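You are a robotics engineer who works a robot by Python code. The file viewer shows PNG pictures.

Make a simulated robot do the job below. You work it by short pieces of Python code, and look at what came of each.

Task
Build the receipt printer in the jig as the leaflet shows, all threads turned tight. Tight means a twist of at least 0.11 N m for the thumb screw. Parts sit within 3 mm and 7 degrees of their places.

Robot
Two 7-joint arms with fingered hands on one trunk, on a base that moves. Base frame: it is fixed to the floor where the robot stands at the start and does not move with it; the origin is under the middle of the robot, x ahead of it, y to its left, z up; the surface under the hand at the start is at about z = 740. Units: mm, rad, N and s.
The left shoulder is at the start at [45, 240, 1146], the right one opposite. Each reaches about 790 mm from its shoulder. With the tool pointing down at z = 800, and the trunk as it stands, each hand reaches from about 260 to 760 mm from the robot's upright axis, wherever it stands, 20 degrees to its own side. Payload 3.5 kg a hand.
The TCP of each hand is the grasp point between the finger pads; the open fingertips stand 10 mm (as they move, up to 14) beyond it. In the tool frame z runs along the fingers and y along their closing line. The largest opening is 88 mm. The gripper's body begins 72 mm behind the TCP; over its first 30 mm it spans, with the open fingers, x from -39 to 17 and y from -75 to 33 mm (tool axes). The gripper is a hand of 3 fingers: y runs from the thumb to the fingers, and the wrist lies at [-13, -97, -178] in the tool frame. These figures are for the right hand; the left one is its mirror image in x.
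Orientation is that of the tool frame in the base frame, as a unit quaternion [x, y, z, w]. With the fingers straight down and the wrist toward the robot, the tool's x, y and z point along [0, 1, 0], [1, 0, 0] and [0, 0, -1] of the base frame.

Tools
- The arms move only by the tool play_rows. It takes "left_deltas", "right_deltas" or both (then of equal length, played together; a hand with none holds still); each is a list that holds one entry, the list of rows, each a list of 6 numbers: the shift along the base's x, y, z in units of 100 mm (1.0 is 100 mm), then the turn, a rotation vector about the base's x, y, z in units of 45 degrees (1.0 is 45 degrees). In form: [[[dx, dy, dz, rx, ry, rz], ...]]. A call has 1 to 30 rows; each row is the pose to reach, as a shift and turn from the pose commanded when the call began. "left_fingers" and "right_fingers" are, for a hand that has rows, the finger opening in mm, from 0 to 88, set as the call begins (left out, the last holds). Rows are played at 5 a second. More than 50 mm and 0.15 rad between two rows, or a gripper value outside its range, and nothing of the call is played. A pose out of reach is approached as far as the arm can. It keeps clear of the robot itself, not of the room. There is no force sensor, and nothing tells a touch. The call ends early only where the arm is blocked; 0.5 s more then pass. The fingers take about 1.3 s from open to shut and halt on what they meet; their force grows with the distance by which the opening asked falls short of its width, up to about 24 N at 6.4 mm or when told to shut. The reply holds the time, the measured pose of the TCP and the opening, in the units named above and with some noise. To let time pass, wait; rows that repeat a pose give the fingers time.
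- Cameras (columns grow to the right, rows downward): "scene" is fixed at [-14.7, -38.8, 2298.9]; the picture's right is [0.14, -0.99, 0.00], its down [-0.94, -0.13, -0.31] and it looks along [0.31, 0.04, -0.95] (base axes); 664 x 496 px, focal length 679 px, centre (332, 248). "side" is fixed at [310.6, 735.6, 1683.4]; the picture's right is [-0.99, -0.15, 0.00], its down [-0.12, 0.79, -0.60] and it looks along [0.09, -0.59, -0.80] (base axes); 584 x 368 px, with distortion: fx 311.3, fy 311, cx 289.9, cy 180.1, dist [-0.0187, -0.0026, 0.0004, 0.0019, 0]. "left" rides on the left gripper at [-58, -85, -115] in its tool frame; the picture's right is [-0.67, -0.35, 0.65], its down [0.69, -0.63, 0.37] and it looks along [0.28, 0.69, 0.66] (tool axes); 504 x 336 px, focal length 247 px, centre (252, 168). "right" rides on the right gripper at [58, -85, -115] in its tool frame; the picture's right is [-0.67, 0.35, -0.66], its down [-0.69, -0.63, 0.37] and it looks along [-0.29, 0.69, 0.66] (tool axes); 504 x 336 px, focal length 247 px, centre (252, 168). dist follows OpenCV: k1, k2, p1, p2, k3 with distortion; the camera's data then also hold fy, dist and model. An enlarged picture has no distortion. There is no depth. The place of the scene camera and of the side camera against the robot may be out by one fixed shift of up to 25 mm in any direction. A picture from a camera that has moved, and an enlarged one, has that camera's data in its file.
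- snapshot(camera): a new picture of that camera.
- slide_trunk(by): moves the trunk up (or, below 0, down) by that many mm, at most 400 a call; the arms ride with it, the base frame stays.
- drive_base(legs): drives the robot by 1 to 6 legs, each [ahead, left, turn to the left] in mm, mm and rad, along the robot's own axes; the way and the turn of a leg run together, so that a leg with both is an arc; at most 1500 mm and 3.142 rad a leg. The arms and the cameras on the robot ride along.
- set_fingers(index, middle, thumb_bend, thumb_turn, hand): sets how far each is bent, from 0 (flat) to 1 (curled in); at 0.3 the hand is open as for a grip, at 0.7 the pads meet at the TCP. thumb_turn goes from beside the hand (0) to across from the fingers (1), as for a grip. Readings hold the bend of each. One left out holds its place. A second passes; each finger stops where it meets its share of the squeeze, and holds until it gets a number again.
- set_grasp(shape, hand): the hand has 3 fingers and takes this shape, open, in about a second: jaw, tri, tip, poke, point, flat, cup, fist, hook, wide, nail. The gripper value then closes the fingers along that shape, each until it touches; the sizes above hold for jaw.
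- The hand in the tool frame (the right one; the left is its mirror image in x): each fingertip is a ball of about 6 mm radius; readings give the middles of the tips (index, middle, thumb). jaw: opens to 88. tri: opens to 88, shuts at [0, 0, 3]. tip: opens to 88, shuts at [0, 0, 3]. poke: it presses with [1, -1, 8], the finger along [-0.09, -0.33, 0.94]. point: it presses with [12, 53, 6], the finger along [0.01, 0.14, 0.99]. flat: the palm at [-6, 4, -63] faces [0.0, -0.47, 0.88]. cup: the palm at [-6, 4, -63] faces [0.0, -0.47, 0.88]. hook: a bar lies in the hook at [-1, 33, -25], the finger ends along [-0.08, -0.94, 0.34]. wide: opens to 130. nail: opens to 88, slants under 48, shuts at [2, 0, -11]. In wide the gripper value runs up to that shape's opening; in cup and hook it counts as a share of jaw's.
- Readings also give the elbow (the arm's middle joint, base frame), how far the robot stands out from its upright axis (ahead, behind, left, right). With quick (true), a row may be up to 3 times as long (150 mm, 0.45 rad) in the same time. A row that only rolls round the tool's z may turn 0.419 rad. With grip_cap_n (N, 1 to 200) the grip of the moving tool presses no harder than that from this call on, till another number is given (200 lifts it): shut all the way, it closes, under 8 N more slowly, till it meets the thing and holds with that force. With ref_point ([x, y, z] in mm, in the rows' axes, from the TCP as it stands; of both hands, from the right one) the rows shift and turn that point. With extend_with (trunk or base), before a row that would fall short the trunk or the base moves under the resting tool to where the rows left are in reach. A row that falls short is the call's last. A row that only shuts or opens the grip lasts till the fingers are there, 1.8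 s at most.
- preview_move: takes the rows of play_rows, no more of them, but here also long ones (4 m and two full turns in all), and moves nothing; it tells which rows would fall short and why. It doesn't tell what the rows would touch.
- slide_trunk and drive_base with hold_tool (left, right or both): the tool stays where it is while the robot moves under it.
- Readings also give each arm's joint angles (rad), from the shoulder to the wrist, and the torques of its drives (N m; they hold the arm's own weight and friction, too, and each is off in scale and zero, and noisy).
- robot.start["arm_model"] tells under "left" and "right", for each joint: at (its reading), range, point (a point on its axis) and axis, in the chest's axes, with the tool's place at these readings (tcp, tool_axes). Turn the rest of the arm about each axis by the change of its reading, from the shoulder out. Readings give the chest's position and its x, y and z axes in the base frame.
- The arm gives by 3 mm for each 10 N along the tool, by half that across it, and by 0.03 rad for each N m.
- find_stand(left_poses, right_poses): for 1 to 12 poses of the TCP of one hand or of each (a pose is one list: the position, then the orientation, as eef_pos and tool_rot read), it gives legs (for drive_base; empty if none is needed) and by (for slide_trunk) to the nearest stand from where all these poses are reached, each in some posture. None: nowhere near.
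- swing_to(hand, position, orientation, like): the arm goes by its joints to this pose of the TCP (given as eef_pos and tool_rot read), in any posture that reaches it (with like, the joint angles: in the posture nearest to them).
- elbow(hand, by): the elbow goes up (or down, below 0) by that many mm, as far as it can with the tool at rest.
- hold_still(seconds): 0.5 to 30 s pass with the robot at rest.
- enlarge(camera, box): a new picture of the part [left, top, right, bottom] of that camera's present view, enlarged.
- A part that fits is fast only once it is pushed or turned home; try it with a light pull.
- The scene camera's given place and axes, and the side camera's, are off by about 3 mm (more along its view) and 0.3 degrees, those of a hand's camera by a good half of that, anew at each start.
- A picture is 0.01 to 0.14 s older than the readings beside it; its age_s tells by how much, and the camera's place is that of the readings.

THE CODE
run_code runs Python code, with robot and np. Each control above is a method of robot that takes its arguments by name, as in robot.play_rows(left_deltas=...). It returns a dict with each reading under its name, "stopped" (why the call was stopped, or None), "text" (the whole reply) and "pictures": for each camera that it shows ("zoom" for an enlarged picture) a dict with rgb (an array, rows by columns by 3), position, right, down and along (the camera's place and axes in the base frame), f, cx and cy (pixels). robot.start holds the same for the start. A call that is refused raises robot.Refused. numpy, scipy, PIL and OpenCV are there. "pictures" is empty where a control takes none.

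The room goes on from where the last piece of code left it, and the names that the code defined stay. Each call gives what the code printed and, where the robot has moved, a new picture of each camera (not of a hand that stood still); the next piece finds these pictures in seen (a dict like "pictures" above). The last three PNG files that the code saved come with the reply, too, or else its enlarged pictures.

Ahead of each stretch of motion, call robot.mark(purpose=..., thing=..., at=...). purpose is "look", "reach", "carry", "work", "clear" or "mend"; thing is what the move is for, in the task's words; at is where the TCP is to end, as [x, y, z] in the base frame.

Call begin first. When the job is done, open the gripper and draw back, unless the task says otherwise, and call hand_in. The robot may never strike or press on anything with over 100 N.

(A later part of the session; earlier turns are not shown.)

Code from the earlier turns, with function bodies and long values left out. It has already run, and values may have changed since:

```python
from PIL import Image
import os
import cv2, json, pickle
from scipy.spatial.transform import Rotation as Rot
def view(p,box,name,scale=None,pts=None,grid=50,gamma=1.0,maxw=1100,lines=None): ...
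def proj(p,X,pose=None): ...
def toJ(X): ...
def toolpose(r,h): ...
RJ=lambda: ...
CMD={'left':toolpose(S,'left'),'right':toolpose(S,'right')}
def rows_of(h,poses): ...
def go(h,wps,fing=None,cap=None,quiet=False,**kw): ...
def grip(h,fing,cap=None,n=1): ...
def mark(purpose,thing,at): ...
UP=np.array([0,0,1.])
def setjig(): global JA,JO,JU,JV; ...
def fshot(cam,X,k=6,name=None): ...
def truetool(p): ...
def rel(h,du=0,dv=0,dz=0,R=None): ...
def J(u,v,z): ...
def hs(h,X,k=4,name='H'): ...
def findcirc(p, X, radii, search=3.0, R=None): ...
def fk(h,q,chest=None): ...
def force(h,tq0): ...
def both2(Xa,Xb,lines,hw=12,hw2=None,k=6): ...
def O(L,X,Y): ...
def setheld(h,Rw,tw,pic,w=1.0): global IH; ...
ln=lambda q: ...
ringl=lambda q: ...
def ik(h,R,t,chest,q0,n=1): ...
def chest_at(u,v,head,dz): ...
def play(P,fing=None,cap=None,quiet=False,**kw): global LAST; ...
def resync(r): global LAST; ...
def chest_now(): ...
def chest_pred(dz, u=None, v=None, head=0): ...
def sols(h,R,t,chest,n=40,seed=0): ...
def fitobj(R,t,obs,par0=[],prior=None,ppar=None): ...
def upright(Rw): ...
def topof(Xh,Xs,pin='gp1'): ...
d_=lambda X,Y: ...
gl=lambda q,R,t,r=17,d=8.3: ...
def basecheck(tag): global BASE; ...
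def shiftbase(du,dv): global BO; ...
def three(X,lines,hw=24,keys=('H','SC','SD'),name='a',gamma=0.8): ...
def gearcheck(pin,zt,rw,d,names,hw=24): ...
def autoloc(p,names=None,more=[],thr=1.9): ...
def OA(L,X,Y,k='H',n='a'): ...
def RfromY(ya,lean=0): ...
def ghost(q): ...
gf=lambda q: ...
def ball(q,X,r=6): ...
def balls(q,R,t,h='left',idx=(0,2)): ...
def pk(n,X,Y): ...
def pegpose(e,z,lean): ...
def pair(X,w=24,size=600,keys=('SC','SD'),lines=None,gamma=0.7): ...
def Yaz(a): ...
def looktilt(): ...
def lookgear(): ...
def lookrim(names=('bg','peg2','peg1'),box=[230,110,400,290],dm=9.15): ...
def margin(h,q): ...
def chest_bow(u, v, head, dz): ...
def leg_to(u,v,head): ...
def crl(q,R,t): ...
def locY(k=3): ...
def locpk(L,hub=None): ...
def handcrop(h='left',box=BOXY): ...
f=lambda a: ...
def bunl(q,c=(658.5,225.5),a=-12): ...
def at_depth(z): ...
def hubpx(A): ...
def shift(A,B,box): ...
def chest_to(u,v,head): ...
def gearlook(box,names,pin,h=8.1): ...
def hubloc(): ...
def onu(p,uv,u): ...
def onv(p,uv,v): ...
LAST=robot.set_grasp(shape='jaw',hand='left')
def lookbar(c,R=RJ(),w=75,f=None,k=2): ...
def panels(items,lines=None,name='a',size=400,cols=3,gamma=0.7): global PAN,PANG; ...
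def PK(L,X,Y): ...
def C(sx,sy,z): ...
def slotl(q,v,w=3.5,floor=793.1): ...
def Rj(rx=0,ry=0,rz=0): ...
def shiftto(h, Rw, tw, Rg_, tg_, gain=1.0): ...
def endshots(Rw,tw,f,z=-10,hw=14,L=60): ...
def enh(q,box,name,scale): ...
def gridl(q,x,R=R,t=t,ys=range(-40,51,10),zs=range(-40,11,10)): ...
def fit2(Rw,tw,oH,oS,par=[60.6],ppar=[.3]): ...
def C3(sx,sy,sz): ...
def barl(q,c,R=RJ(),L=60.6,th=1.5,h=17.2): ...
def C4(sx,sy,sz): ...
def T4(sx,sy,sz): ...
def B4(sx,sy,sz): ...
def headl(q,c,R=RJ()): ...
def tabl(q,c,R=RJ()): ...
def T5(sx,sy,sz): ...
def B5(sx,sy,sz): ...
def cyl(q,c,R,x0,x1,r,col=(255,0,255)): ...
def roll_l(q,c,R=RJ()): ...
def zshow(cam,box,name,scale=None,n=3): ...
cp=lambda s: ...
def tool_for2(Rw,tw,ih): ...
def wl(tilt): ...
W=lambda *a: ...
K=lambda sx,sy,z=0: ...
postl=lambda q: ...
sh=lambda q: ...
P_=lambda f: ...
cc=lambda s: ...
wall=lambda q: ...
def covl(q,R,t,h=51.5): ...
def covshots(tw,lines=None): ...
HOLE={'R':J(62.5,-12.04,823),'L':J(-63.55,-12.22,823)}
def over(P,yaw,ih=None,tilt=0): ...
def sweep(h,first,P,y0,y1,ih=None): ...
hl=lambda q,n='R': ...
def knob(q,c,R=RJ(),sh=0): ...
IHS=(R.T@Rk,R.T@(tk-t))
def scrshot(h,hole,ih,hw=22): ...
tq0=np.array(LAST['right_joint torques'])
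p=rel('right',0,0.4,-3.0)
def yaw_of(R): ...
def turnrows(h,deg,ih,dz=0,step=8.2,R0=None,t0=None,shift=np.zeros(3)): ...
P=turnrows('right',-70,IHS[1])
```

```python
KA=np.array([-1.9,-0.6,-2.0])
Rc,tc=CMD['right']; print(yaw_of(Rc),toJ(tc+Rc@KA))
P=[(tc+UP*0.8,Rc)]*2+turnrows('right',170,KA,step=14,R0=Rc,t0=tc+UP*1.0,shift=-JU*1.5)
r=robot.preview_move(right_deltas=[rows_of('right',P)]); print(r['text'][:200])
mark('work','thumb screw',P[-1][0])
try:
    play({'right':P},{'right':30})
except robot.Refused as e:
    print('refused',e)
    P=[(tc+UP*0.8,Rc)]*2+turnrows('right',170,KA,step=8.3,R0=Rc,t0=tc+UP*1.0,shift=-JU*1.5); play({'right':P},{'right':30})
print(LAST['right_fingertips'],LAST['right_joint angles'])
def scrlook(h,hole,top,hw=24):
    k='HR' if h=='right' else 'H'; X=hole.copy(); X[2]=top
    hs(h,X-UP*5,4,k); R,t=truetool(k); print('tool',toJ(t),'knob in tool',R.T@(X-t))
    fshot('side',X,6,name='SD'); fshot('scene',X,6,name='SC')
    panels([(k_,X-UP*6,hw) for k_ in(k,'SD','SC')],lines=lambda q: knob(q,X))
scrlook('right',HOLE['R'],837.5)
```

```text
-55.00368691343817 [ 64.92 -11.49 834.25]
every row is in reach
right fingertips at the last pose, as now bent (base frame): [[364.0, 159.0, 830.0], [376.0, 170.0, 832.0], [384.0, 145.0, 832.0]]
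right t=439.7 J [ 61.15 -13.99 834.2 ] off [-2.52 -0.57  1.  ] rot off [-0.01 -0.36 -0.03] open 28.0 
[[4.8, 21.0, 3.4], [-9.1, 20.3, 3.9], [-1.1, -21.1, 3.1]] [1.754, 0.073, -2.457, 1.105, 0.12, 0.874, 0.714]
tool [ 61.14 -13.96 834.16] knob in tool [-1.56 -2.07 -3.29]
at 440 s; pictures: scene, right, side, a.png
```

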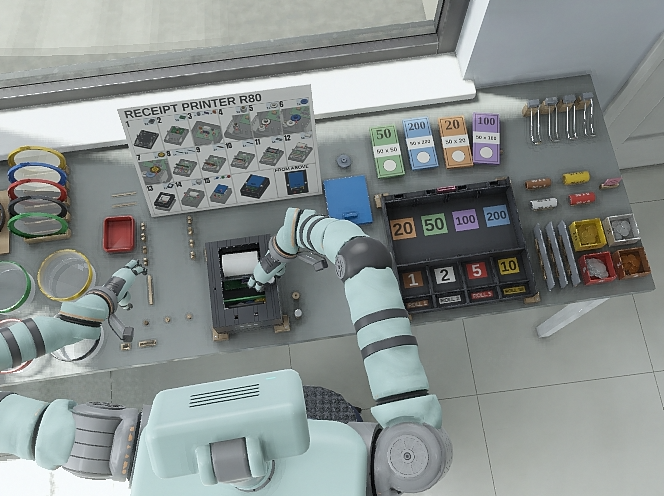

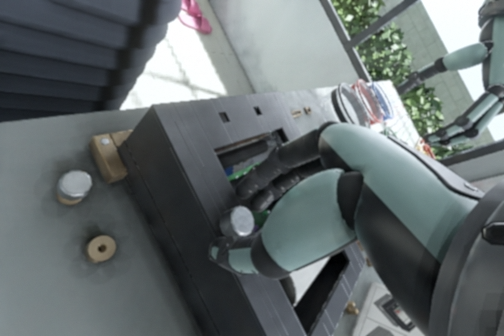

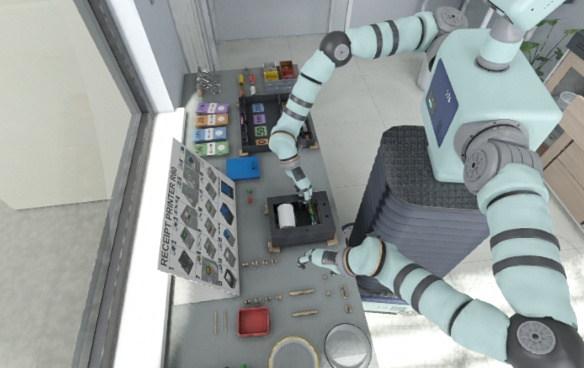

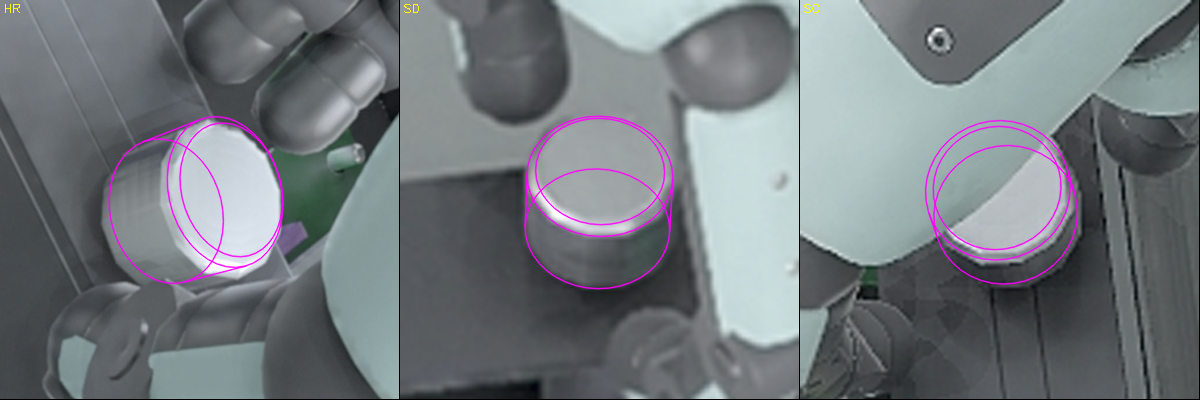

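```python
def kcrop(h):
    R,t=toolpose(LAST,h); k='HR' if h=='right' else 'H'
    ka=KA*np.array([1 if h=='right' else -1,1,1])
    p=hs(h,t+R@(ka+[0,0,4]),6,k); R,t=truetool(k)
    c=proj(p,t+R@(ka+[0,0,4])); w=int(17*p['f']/150); l,tp=int(c[0]-w),int(c[1]-w)
    view(p,[l,tp,l+2*w,tp+2*w],'t',scale=400/(2*w),grid=0,gamma=0.7); im=cv2.resize(np.array(Image.open('t.png')),(400,400)); os.remove('t.png'); return im
def wrench(h,tq0):
    R,t,ax,pt=fk(h,LAST[h+'_joint angles']); Jf=np.hstack([np.cross(ax,t-pt)/1000,ax])
    d=np.array(LAST[h+'_joint torques'])-tq0
    return np.linalg.lstsq(Jf,-d,rcond=None)[0]
def stroke(h,deg,cap,dz=0,step=12,shift=np.zeros(3)):
    ka=KA*np.array([1 if h=='right' else -1,1,1])
    grip(h,0,cap=cap,n=1); a=kcrop(h); print(LAST[h+'_fingertips'])
    play({h:turnrows(h,deg,ka,dz,step,shift=shift)}); b=kcrop(h); print(LAST[h+'_fingertips'],LAST[h+'_joint torques'])
    return a,b
mark('work','thumb screw',CMD['right'][1])
a,b=stroke('right',-160,12,shift=JU*0.5)
Image.fromarray(np.hstack([a,b])).save('b.png')
scrlook('right',HOLE['R'],837)
```

```text
right t=441.0 J [ 61.35 -14.36 834.  ] off [-2.32 -0.94  0.8 ] rot off [-0.13 -0.26 -0.03] open 7.1 
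[[6.1, 7.6, 5.3], [-9.3, 9.6, 2.9], [-0.3, -14.8, 3.8]]
right t=444.5 J [ 62.72  -7.67 834.6 ] off [-0.3   2.09  1.4 ] rot off [ 0.13 -0.07  0.15] open 6.3 
[[3.7, 9.1, 4.5], [-10.1, 8.8, 3.0], [0.6, -14.1, 3.0]] [9.99, -0.32, 6.04, 2.8, 0.81, -0.15, -0.15]
tool [ 62.32  -7.85 834.46] knob in tool [-2.83 -2.75 -2.47]
at 444 s; pictures: scene, right, side, b.png, a.png
```

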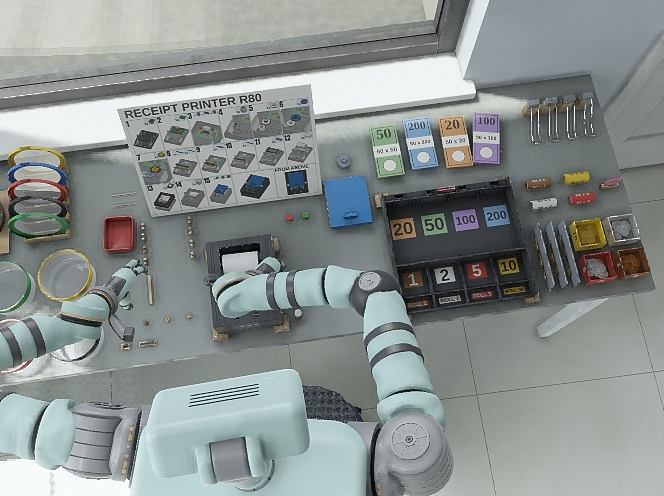

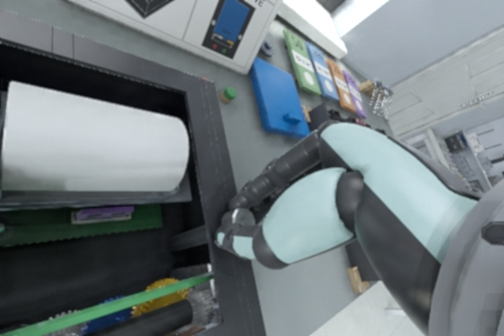

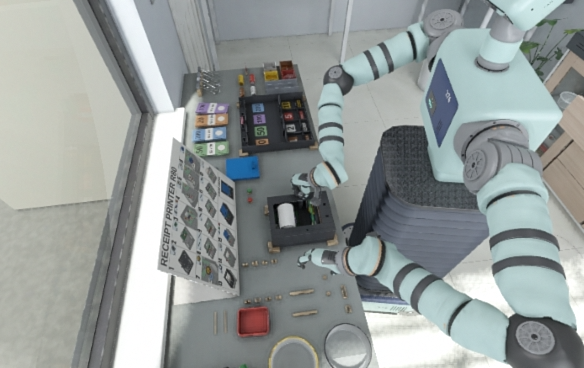

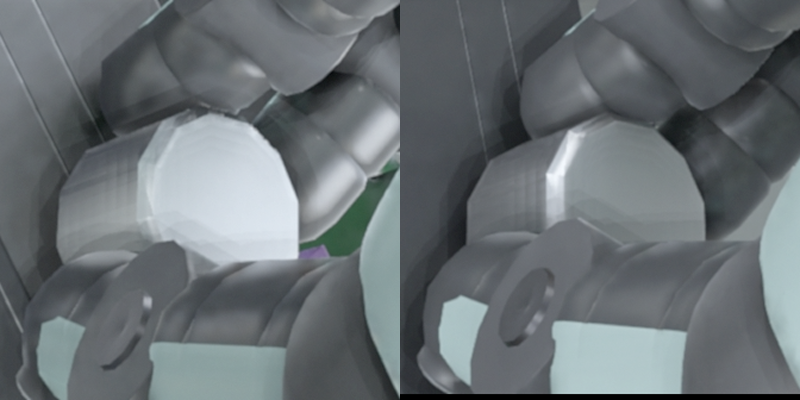

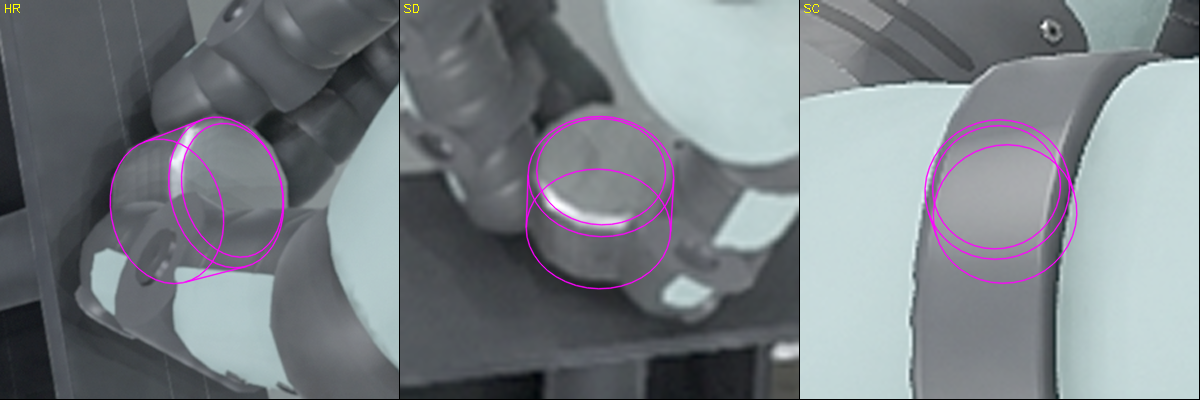

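```python
def windback(h,deg,step=16,shift=np.zeros(3),dz=0,fing=29):
    ka=KA*np.array([1 if h=='right' else -1,1,1]); Rc,tc=CMD[h]
    play({h:[(tc,Rc)]*2+turnrows(h,deg,ka,dz,step,shift=shift)},{h:fing})
windback('right',155,shift=JV*1.0+JU*0.5)
print(LAST['right_joint angles'])
scrlook('right',HOLE['R'],837,hw=16)
```

```text
right t=448.4 J [ 62.92 -11.9  834.5 ] off [-1.58  0.53  1.3 ] rot off [-0.15 -0.08  0.23] open 29.3 
[1.733, 0.143, -2.365, 1.166, 0.042, 0.768, 0.852]
tool [ 62.64 -11.84 834.21] knob in tool [-0.24  0.22 -2.79]
at 448 s; pictures: scene, right, side, a.png
```

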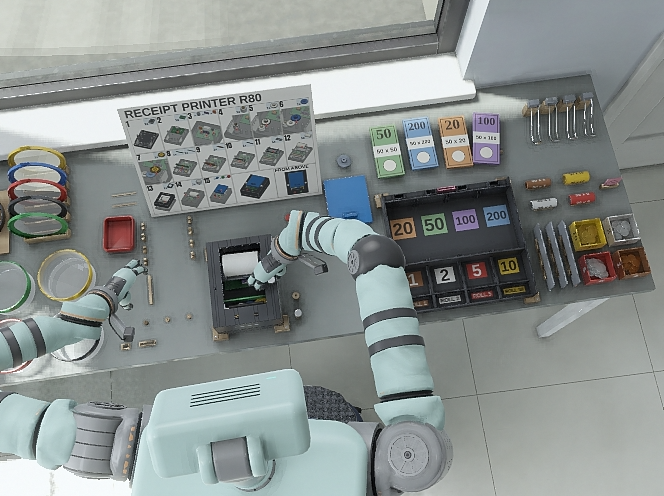

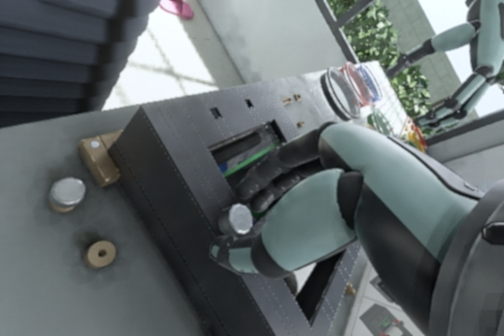

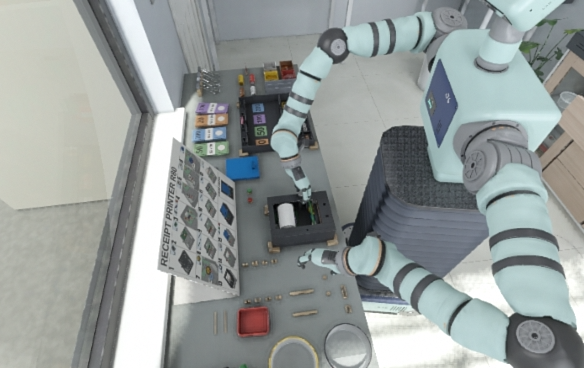

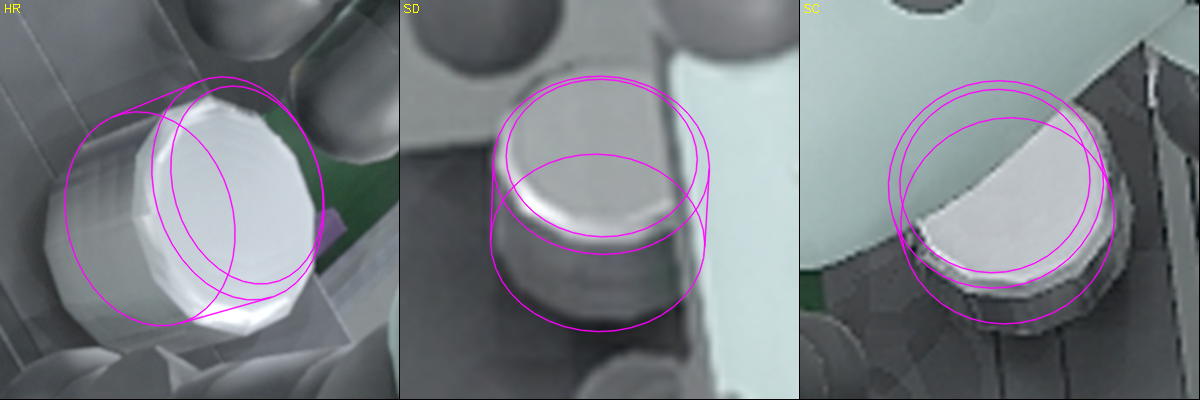

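```python
def stroke(h,deg,cap,dz=0,step=12,shift=np.zeros(3),pre=np.zeros(3)):
    ka=KA*np.array([1 if h=='right' else -1,1,1]); Rc,tc=CMD[h]
    play({h:[(tc+pre,Rc)]},{h:0},cap=cap); a=kcrop(h); print(LAST[h+'_fingertips'])
    play({h:turnrows(h,deg,ka,dz,step,shift=shift)}); b=kcrop(h); print(LAST[h+'_fingertips'],LAST[h+'_joint torques'])
    return a,b
HOLE['R']=J(63.4,-12.2,823)
a,b=stroke('right',-155,12,pre=JU*0.5-JV*1.6-UP*0.4,shift=-JU*0.5-JV*0.5)
scrlook('right',HOLE['R'],836.2,hw=16); os.rename('a.png','c.png')
windback('right',155,shift=JV*0.5+JU*0.5)
Image.fromarray(np.hstack([a,b])).save('b.png')
scrlook('right',HOLE['R'],836.2,hw=16)
```

```text
right t=449.0 J [ 64.68 -14.41 832.9 ] off [-0.32 -0.38  0.1 ] rot off [-0.04  0.04  0.01] open 17.1 
[[4.8, 13.8, 2.9], [-9.2, 14.6, 3.0], [-0.3, -16.5, 3.0]]
right t=452.4 J [ 62.03  -9.65 833.8 ] off [-1.5   1.21  1.  ] rot off [-0.21 -0.16 -0.01] open 11.1 
[[6.3, 9.5, 3.1], [-9.7, 11.2, 2.7], [1.0, -12.0, 1.4]] [11.05, 0.91, 6.01, 1.65, 0.54, -0.43, -0.11]
tool [ 62.42 -10.18 833.76] knob in tool [-2.18 -0.75 -2.38]
right t=456.6 J [ 64.75 -14.54 833.3 ] off [-0.26 -0.5   0.5 ] rot off [ 0.2  -0.3   0.22] open 28.6 
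tool [ 64.22 -14.46 834.16] knob in tool [-2.45 -0.04 -1.98]
at 457 s; pictures: scene, side, c.png, b.png, a.png
```

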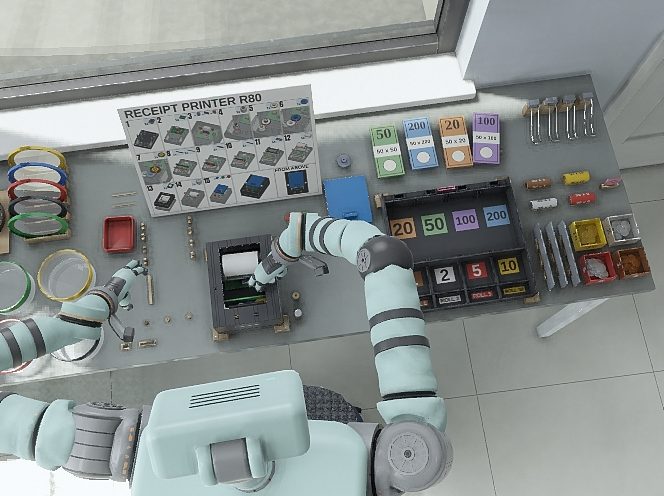

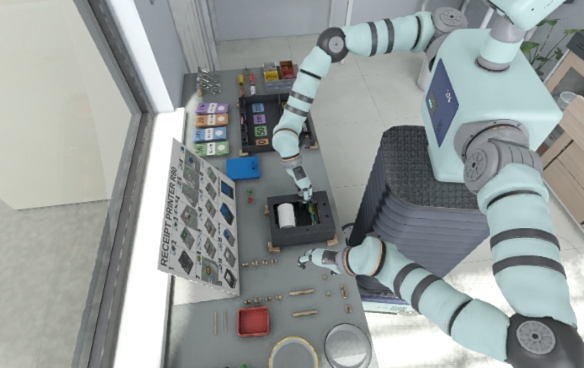

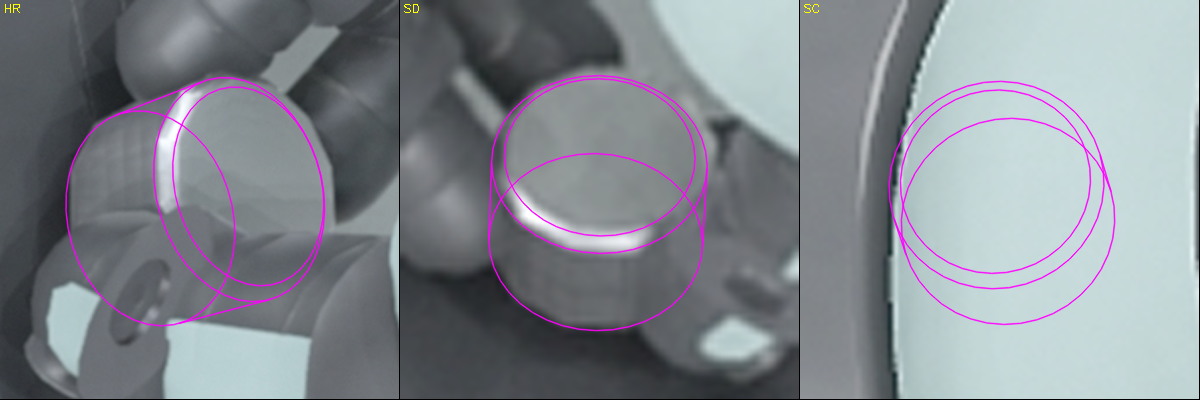

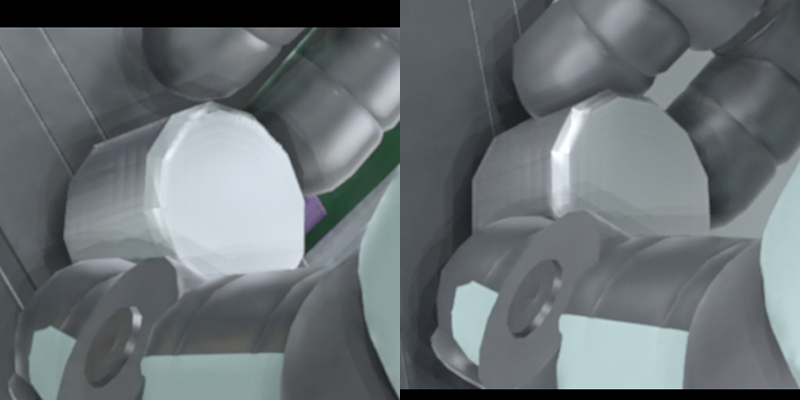

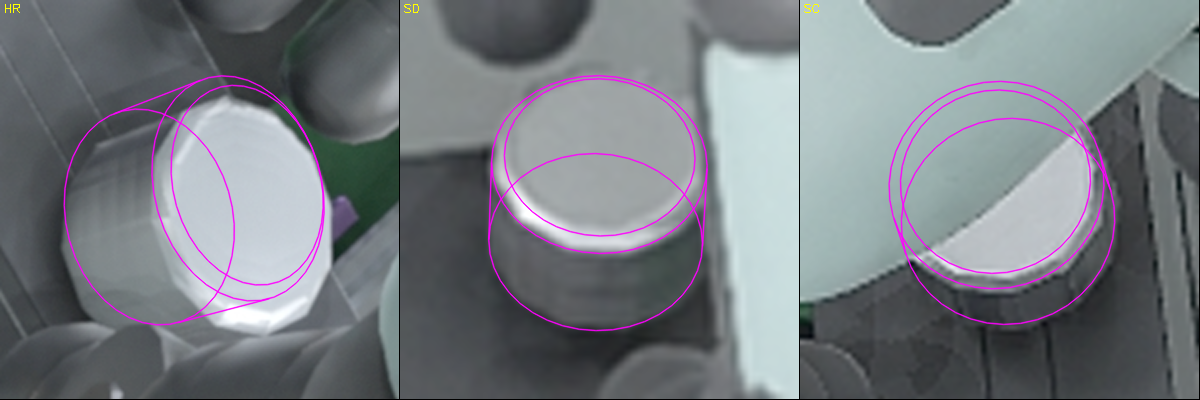

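```python
def stroke(h,deg,cap,dz=0,step=14,shift=np.zeros(3)):
    ka=KA*np.array([1 if h=='right' else -1,1,1])
    grip(h,0,cap=cap,n=1); a=kcrop(h)
    play({h:turnrows(h,deg,ka,dz,step,shift=shift)}); b=kcrop(h); print(LAST[h+'_fingertips'])
    return a,b
def sdcrop(hole,top):
    X=hole.copy(); X[2]=top; fshot('side',X,6,name='SD'); panels([('SD',X-UP*6,16)],cols=1,name='t2',lines=lambda q: knob(q,X)); im=np.array(Image.open('t2.png')); os.remove('t2.png'); return im
a,b=stroke('right',-155,12,shift=-JU*0.5-JV*0.5)
Image.fromarray(np.hstack([a,b,sdcrop(HOLE['R'],836.2)])).save('b.png')
```

```text
right t=458.2 J [ 64.91 -14.69 833.  ] off [-0.09 -0.65  0.2 ] rot off [ 0.2  -0.3   0.12] open 9.2 
right t=461.2 J [ 61.21  -9.93 835.5 ] off [-2.31  0.93  2.7 ] rot off [ 0.05 -0.22 -0.17] open 7.8 
[[5.3, 9.3, 3.8], [-10.0, 11.6, 3.9], [1.2, -12.7, 1.7]]
at 461 s; pictures: scene, right, side, b.png
```

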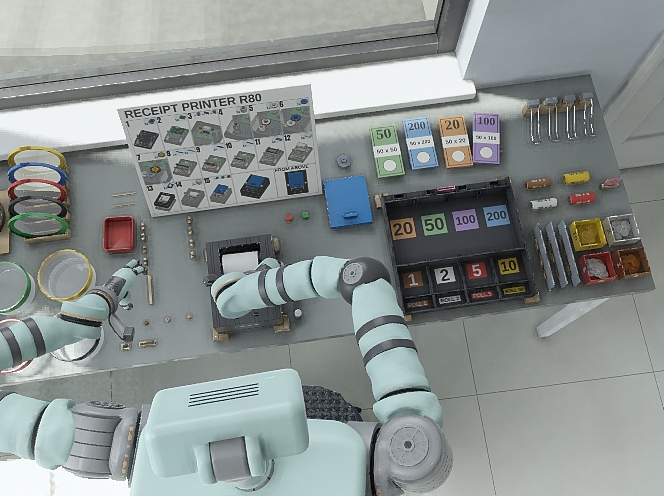

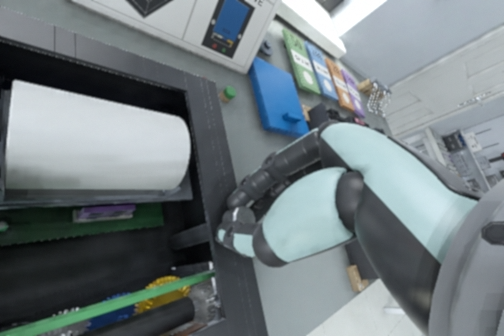

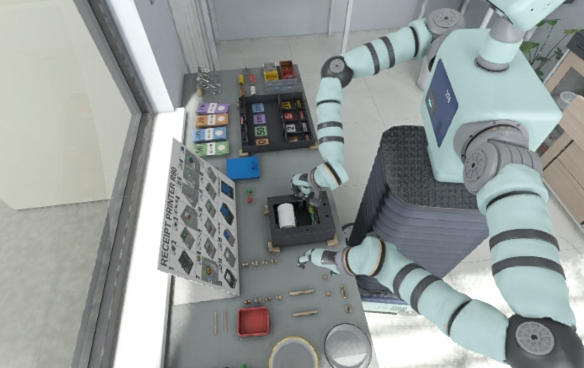

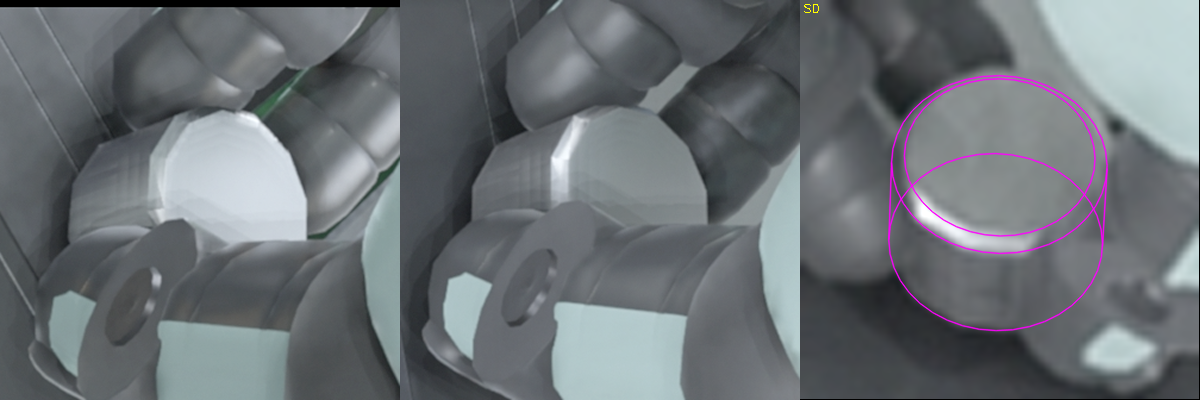

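```python
windback('right',155,shift=JV*0.5+JU*0.5+UP*0.0)
a,b=stroke('right',-155,12,dz=-0.7,shift=-JU*0.5-JV*0.5)
Image.fromarray(np.hstack([a,b,sdcrop(HOLE['R'],835.6)])).save('b.png')
```

```text
right t=465.4 J [ 63.1  -13.42 834.7 ] off [-1.91  0.62  1.9 ] rot off [0.19 0.04 0.12] open 29.8 
right t=466.7 J [ 62.84 -13.24 834.8 ] off [-2.17  0.8   2.  ] rot off [ 0.08 -0.07  0.01] open 12.7 
right t=469.7 J [ 62.29 -10.88 833.6 ] off [-1.24 -0.02  1.5 ] rot off [-0.21 -0.16  0.4 ] open 10.3 
[[5.6, 9.6, 4.0], [-10.6, 10.0, 2.7], [-0.5, -12.6, 2.9]]
at 470 s; pictures: scene, side, b.png
```

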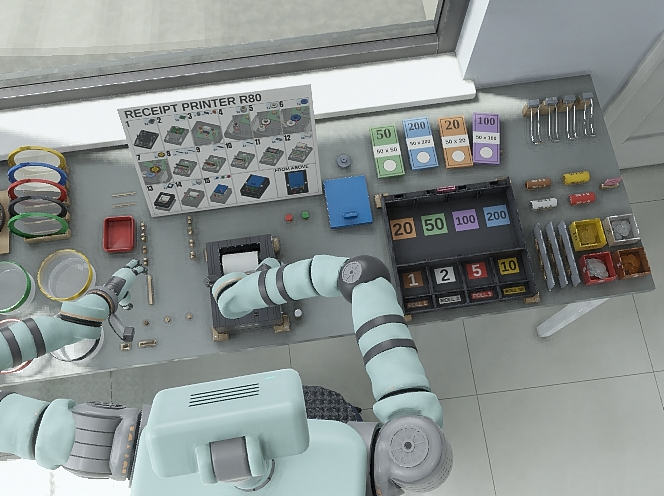

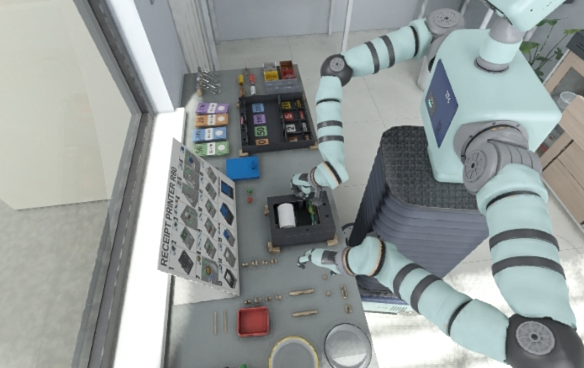

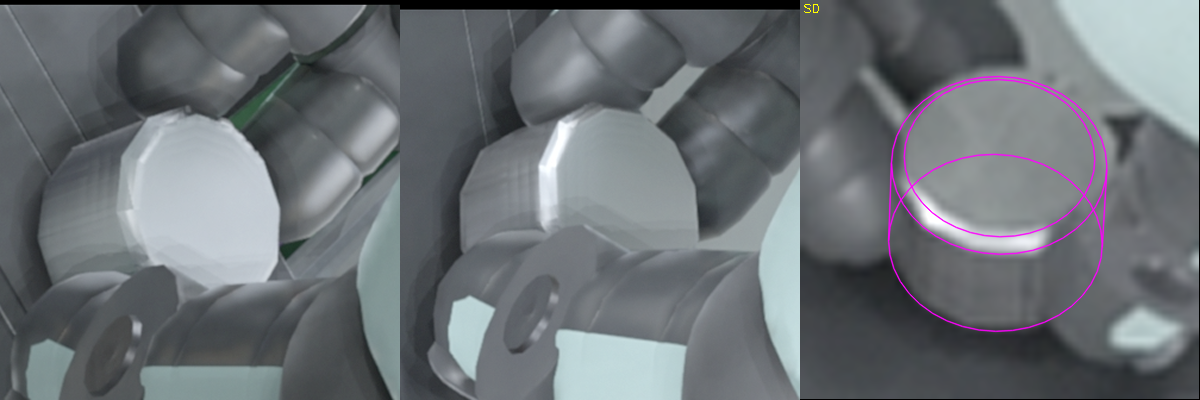

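```python
windback('right',155,shift=JV*0.5+JU*0.5)
scrlook('right',HOLE['R'],835.6,hw=13)
```

```text
right t=473.7 J [ 63.19 -14.49 833.5 ] off [-1.81 -0.46  1.4 ] rot off [ 0.19 -0.07  0.37] open 30.8 
tool [ 63.23 -15.31 833.55] knob in tool [-2.91 -1.26 -1.97]
at 474 s; pictures: scene, right, side, a.png
```

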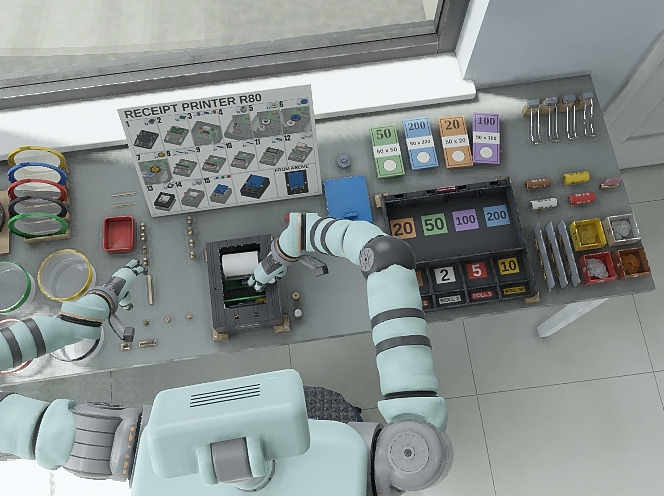

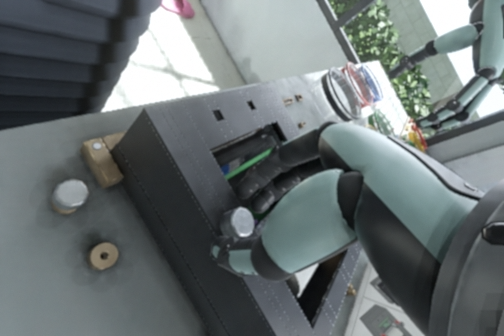

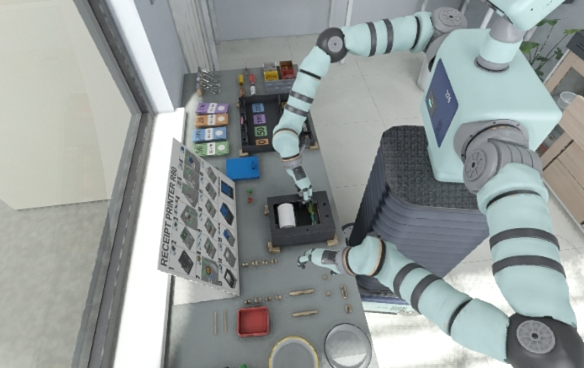

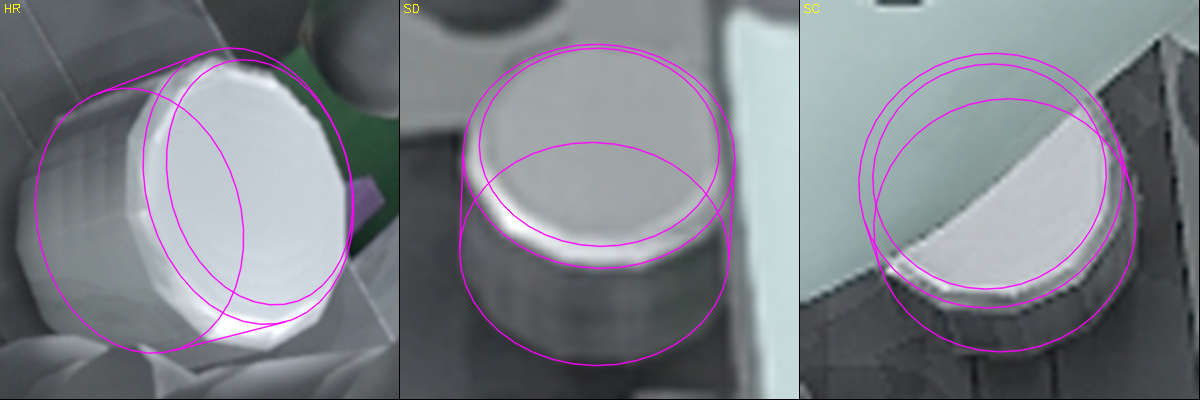

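```python
a,b=stroke('right',-155,15,dz=-0.3,shift=-JU*0.5-JV*0.5)
Image.fromarray(np.hstack([a,b,sdcrop(HOLE['R'],835.4)])).save('b.png')
```

```text
right t=475.0 J [ 62.75 -14.57 833.6 ] off [-2.25 -0.53  1.5 ] rot off [-0.03 -0.19  0.01] open 11.5 
right t=478.0 J [ 62.03  -9.65 833.5 ] off [-1.5   1.21  1.7 ] rot off [-0.04 -0.35  0.15] open 7.7 
[[4.2, 8.9, 2.6], [-9.7, 9.4, 4.2], [0.5, -13.1, 2.1]]
at 478 s; pictures: scene, right, side, b.png
```

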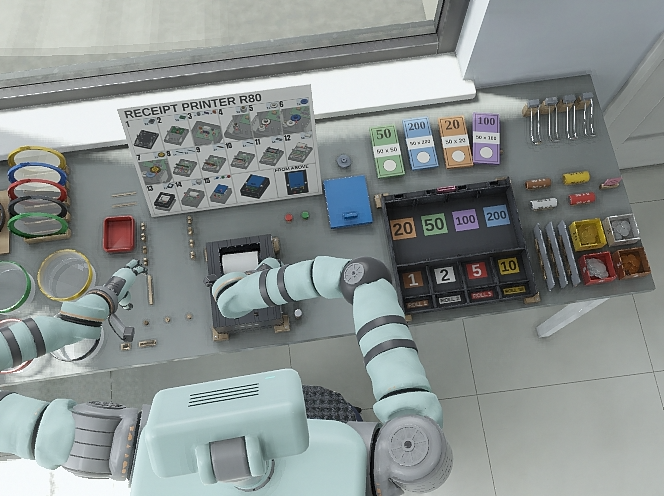

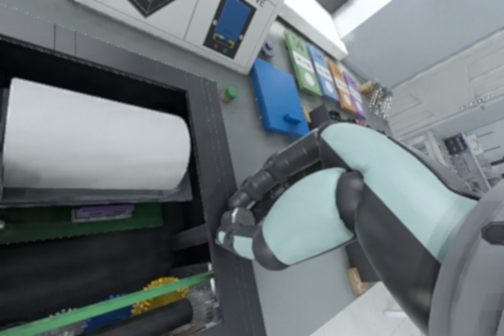

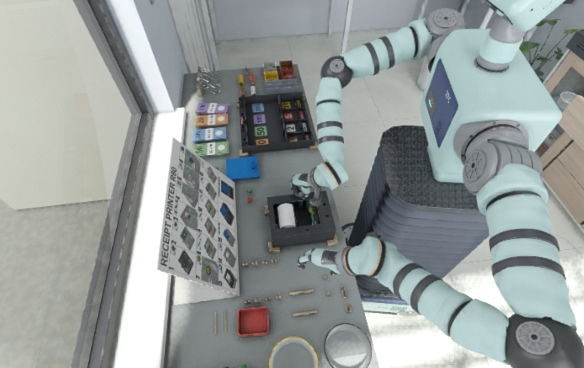

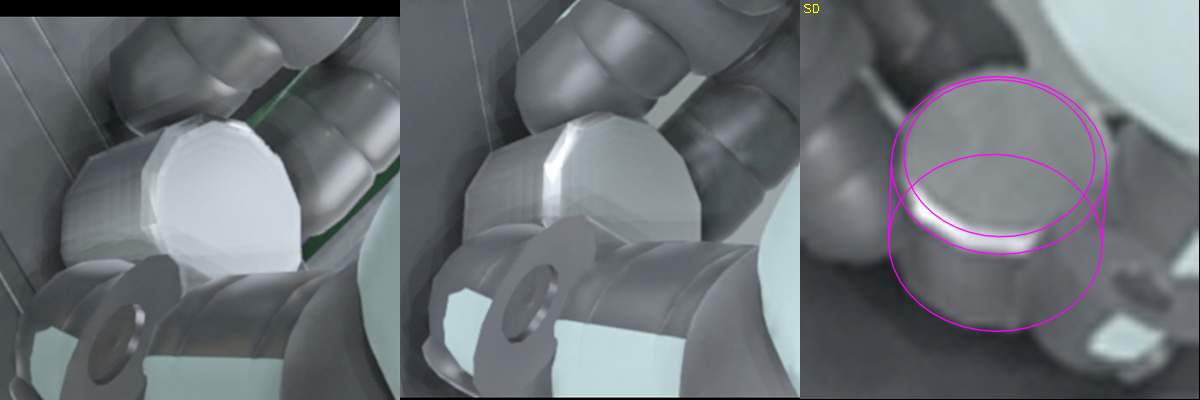

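```python
P=turnrows('right',-13,KA,0,7)
r=robot.preview_move(right_deltas=[rows_of('right',P)]); print(r['text'][:100],LAST['right_joint angles'])
if 'every row' in r['text']:
    play({'right':P}); c=kcrop('right'); print(LAST['right_joint angles'])
    Image.fromarray(np.hstack([b,c,sdcrop(HOLE['R'],835.4)])).save('b.png')
```

```text
every row is in reach
right fingertips at the last pose, as now bent (base frame): [[388.0, 152.0, 8 [1.468, 0.049, -1.81, 1.382, 1.524, -1.84, 2.974]
right t=479.1 J [ 62.06  -9.56 833.5 ] off [-1.88  1.14  1.7 ] rot off [ 0.02 -0.01  0.32] open 7.8 
[0.929, -0.059, -1.168, 1.257, 1.185, -2.489, 3.012]
at 479 s; pictures: scene, right, side, b.png
```

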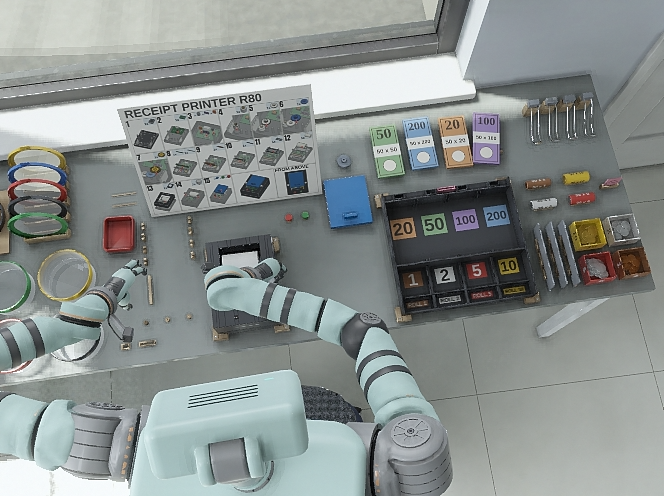

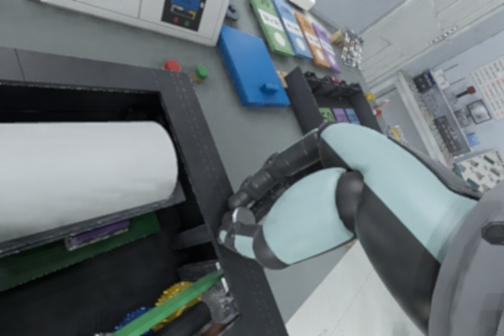

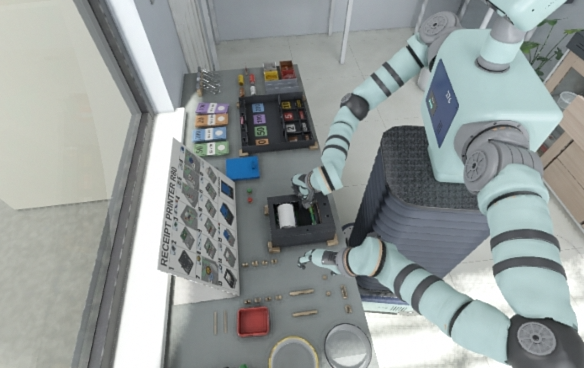

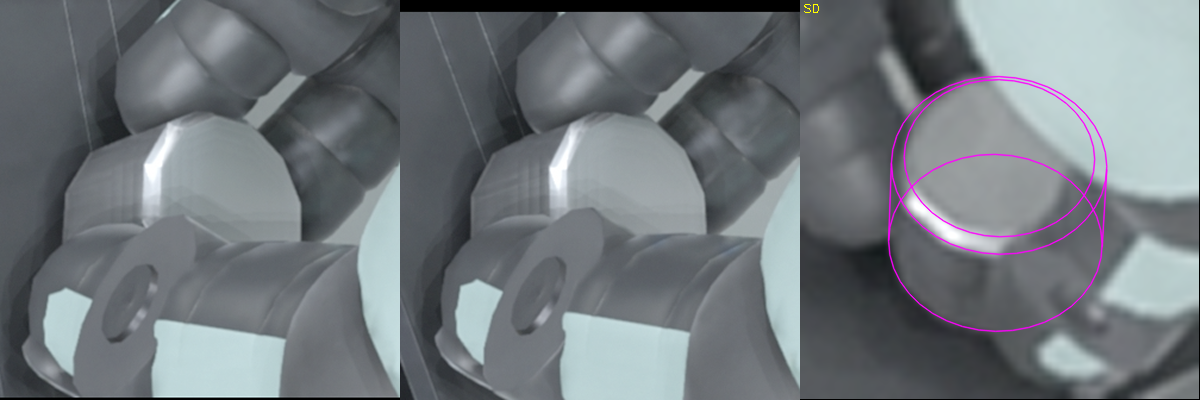

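```python
windback('right',176,shift=JV*0.5+JU*0.5)
a,b=stroke('right',-165,15,dz=-0.2,shift=-JU*0.5-JV*0.5)
Image.fromarray(np.hstack([a,b,sdcrop(HOLE['R'],835.0)])).save('b.png'); print(yaw_of(CMD['right'][0]),LAST['right_joint angles'],LAST['right_joint torques'])
```

```text
right t=483.3 J [ 62.12 -14.59 832.5 ] off [-3.15 -0.58  0.7 ] rot off [ 0.22 -0.15  0.31] open 28.8 
right t=484.6 J [ 63.34 -14.01 832.6 ] off [-1.94 -0.01  0.8 ] rot off [ 0.09 -0.04  0.17] open 12.2 
right t=487.7 J [ 62.48  -9.89 832.6 ] off [-1.11  0.94  1.  ] rot off [-0.28  0.16  0.29] open 9.0 
[[5.4, 9.3, 3.7], [-8.7, 10.4, 3.5], [0.8, -12.6, 2.2]]
-47.00368691343818 [1.257, 0.072, -1.573, 1.377, 1.412, -2.101, 2.972] [10.05, -1.11, 5.6, 3.89, 0.85, -0.13, -0.14]
at 488 s; pictures: scene, right, side, b.png
```

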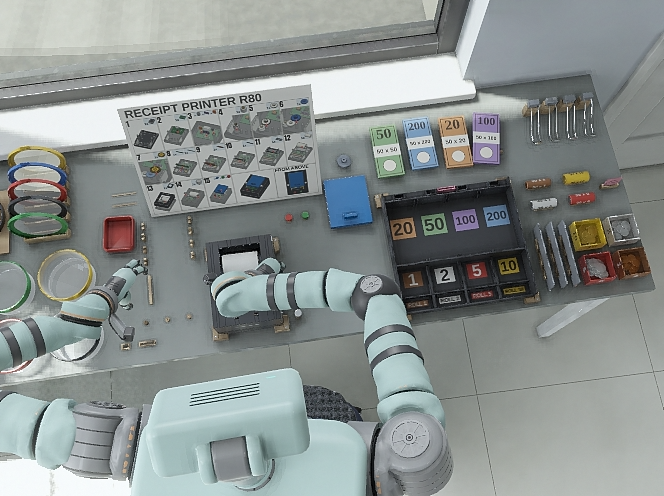

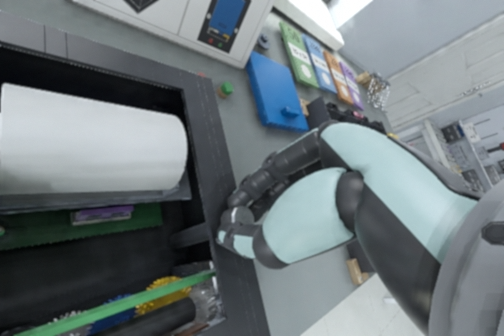

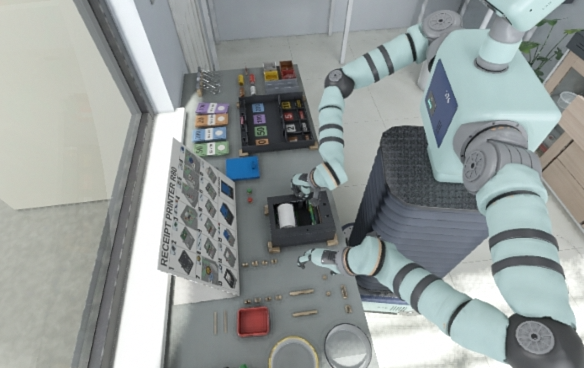

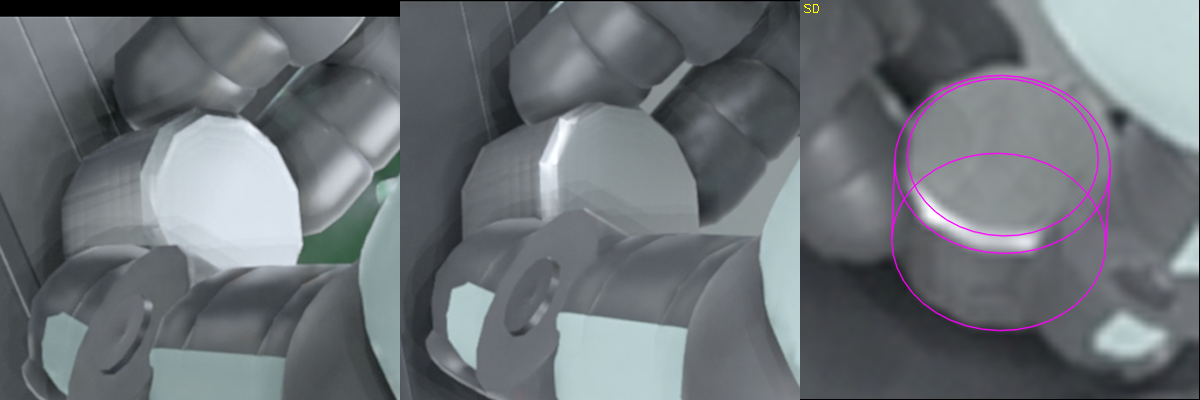

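```python
def cycle(h,hole,top,cap=15,deg=165,sh=JV*0.5+JU*0.5,dz=0):
    windback(h,deg,shift=sh)
    a,b=stroke(h,-deg,cap,dz=dz,shift=-sh)
    Image.fromarray(np.hstack([a,b,sdcrop(hole,top)])).save('b.png'); print(yaw_of(CMD[h][0]),LAST[h+'_joint torques'])
    return a,b
a,b=cycle('right',HOLE['R'],835.0)
```

```text
right t=491.8 J [ 63.86 -13.65 833.2 ] off [-1.41  0.36  1.6 ] rot off [-0.11 -0.3   0.31] open 29.7 
right t=493.8 J [ 63.57 -14.29 833.1 ] off [-1.71 -0.29  1.5 ] rot off [-0.   -0.28 -0.05] open 10.9 
right t=496.9 J [ 60.48  -9.61 833.6 ] off [-3.11  1.22  2.  ] rot off [-0.08 -0.15 -0.27] open 10.1 
[[5.1, 8.9, 3.8], [-9.9, 11.2, 2.9], [-1.4, -11.8, 2.0]]
-47.00368691343818 [11.05, 0.46, 6.75, 1.48, 0.14, -0.29, -0.09]
at 497 s; pictures: scene, side, b.png
```

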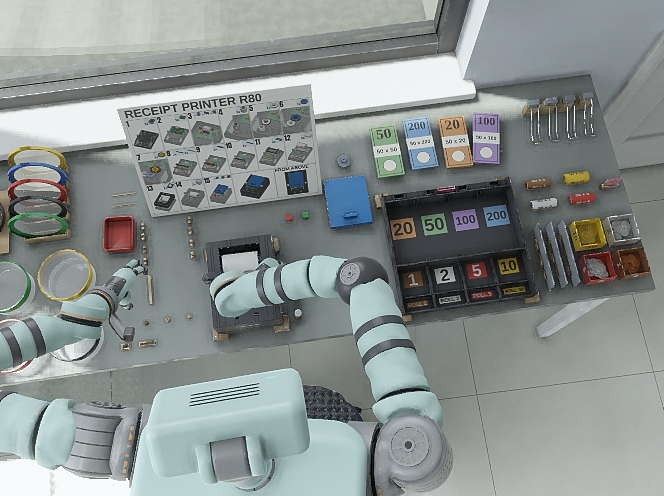

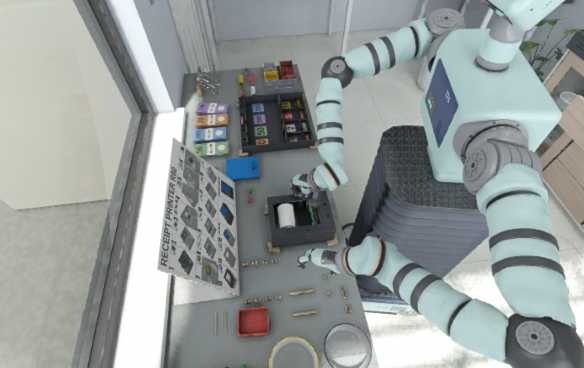

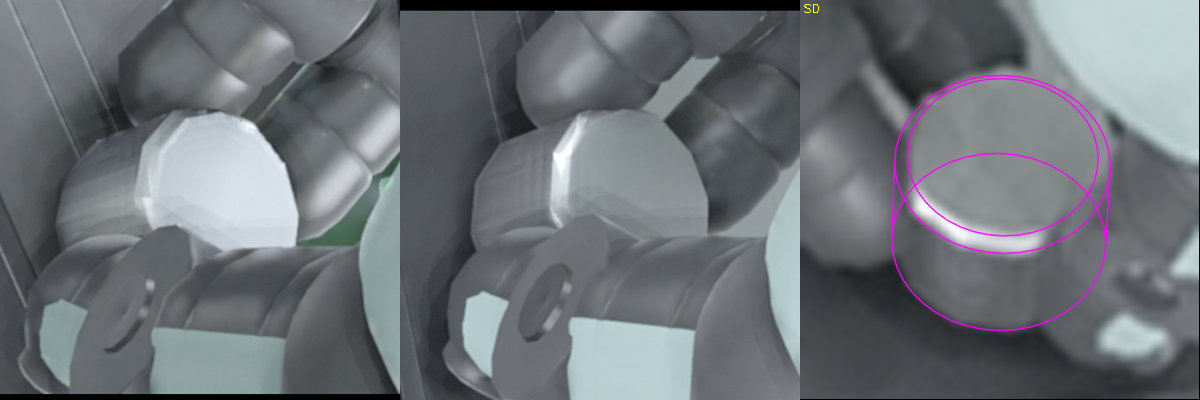

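```python
P=turnrows('right',-11,KA,0,7)
play({'right':P}); c=kcrop('right'); print(LAST['right_joint angles'],LAST['right_fingertips'])
Image.fromarray(np.hstack([b,c,sdcrop(HOLE['R'],835.0)])).save('b.png')
```

```text
right t=498.2 J [ 61.38  -8.31 833.6 ] off [-2.55  2.39  2.  ] rot off [-0.33  0.05  0.06] open 9.6 
[0.92, -0.07, -1.154, 1.248, 1.175, -2.494, 3.005] [[5.1, 8.9, 3.8], [-9.2, 12.0, 4.4], [1.4, -10.9, 2.4]]
at 498 s; pictures: scene, right, side, b.png
```

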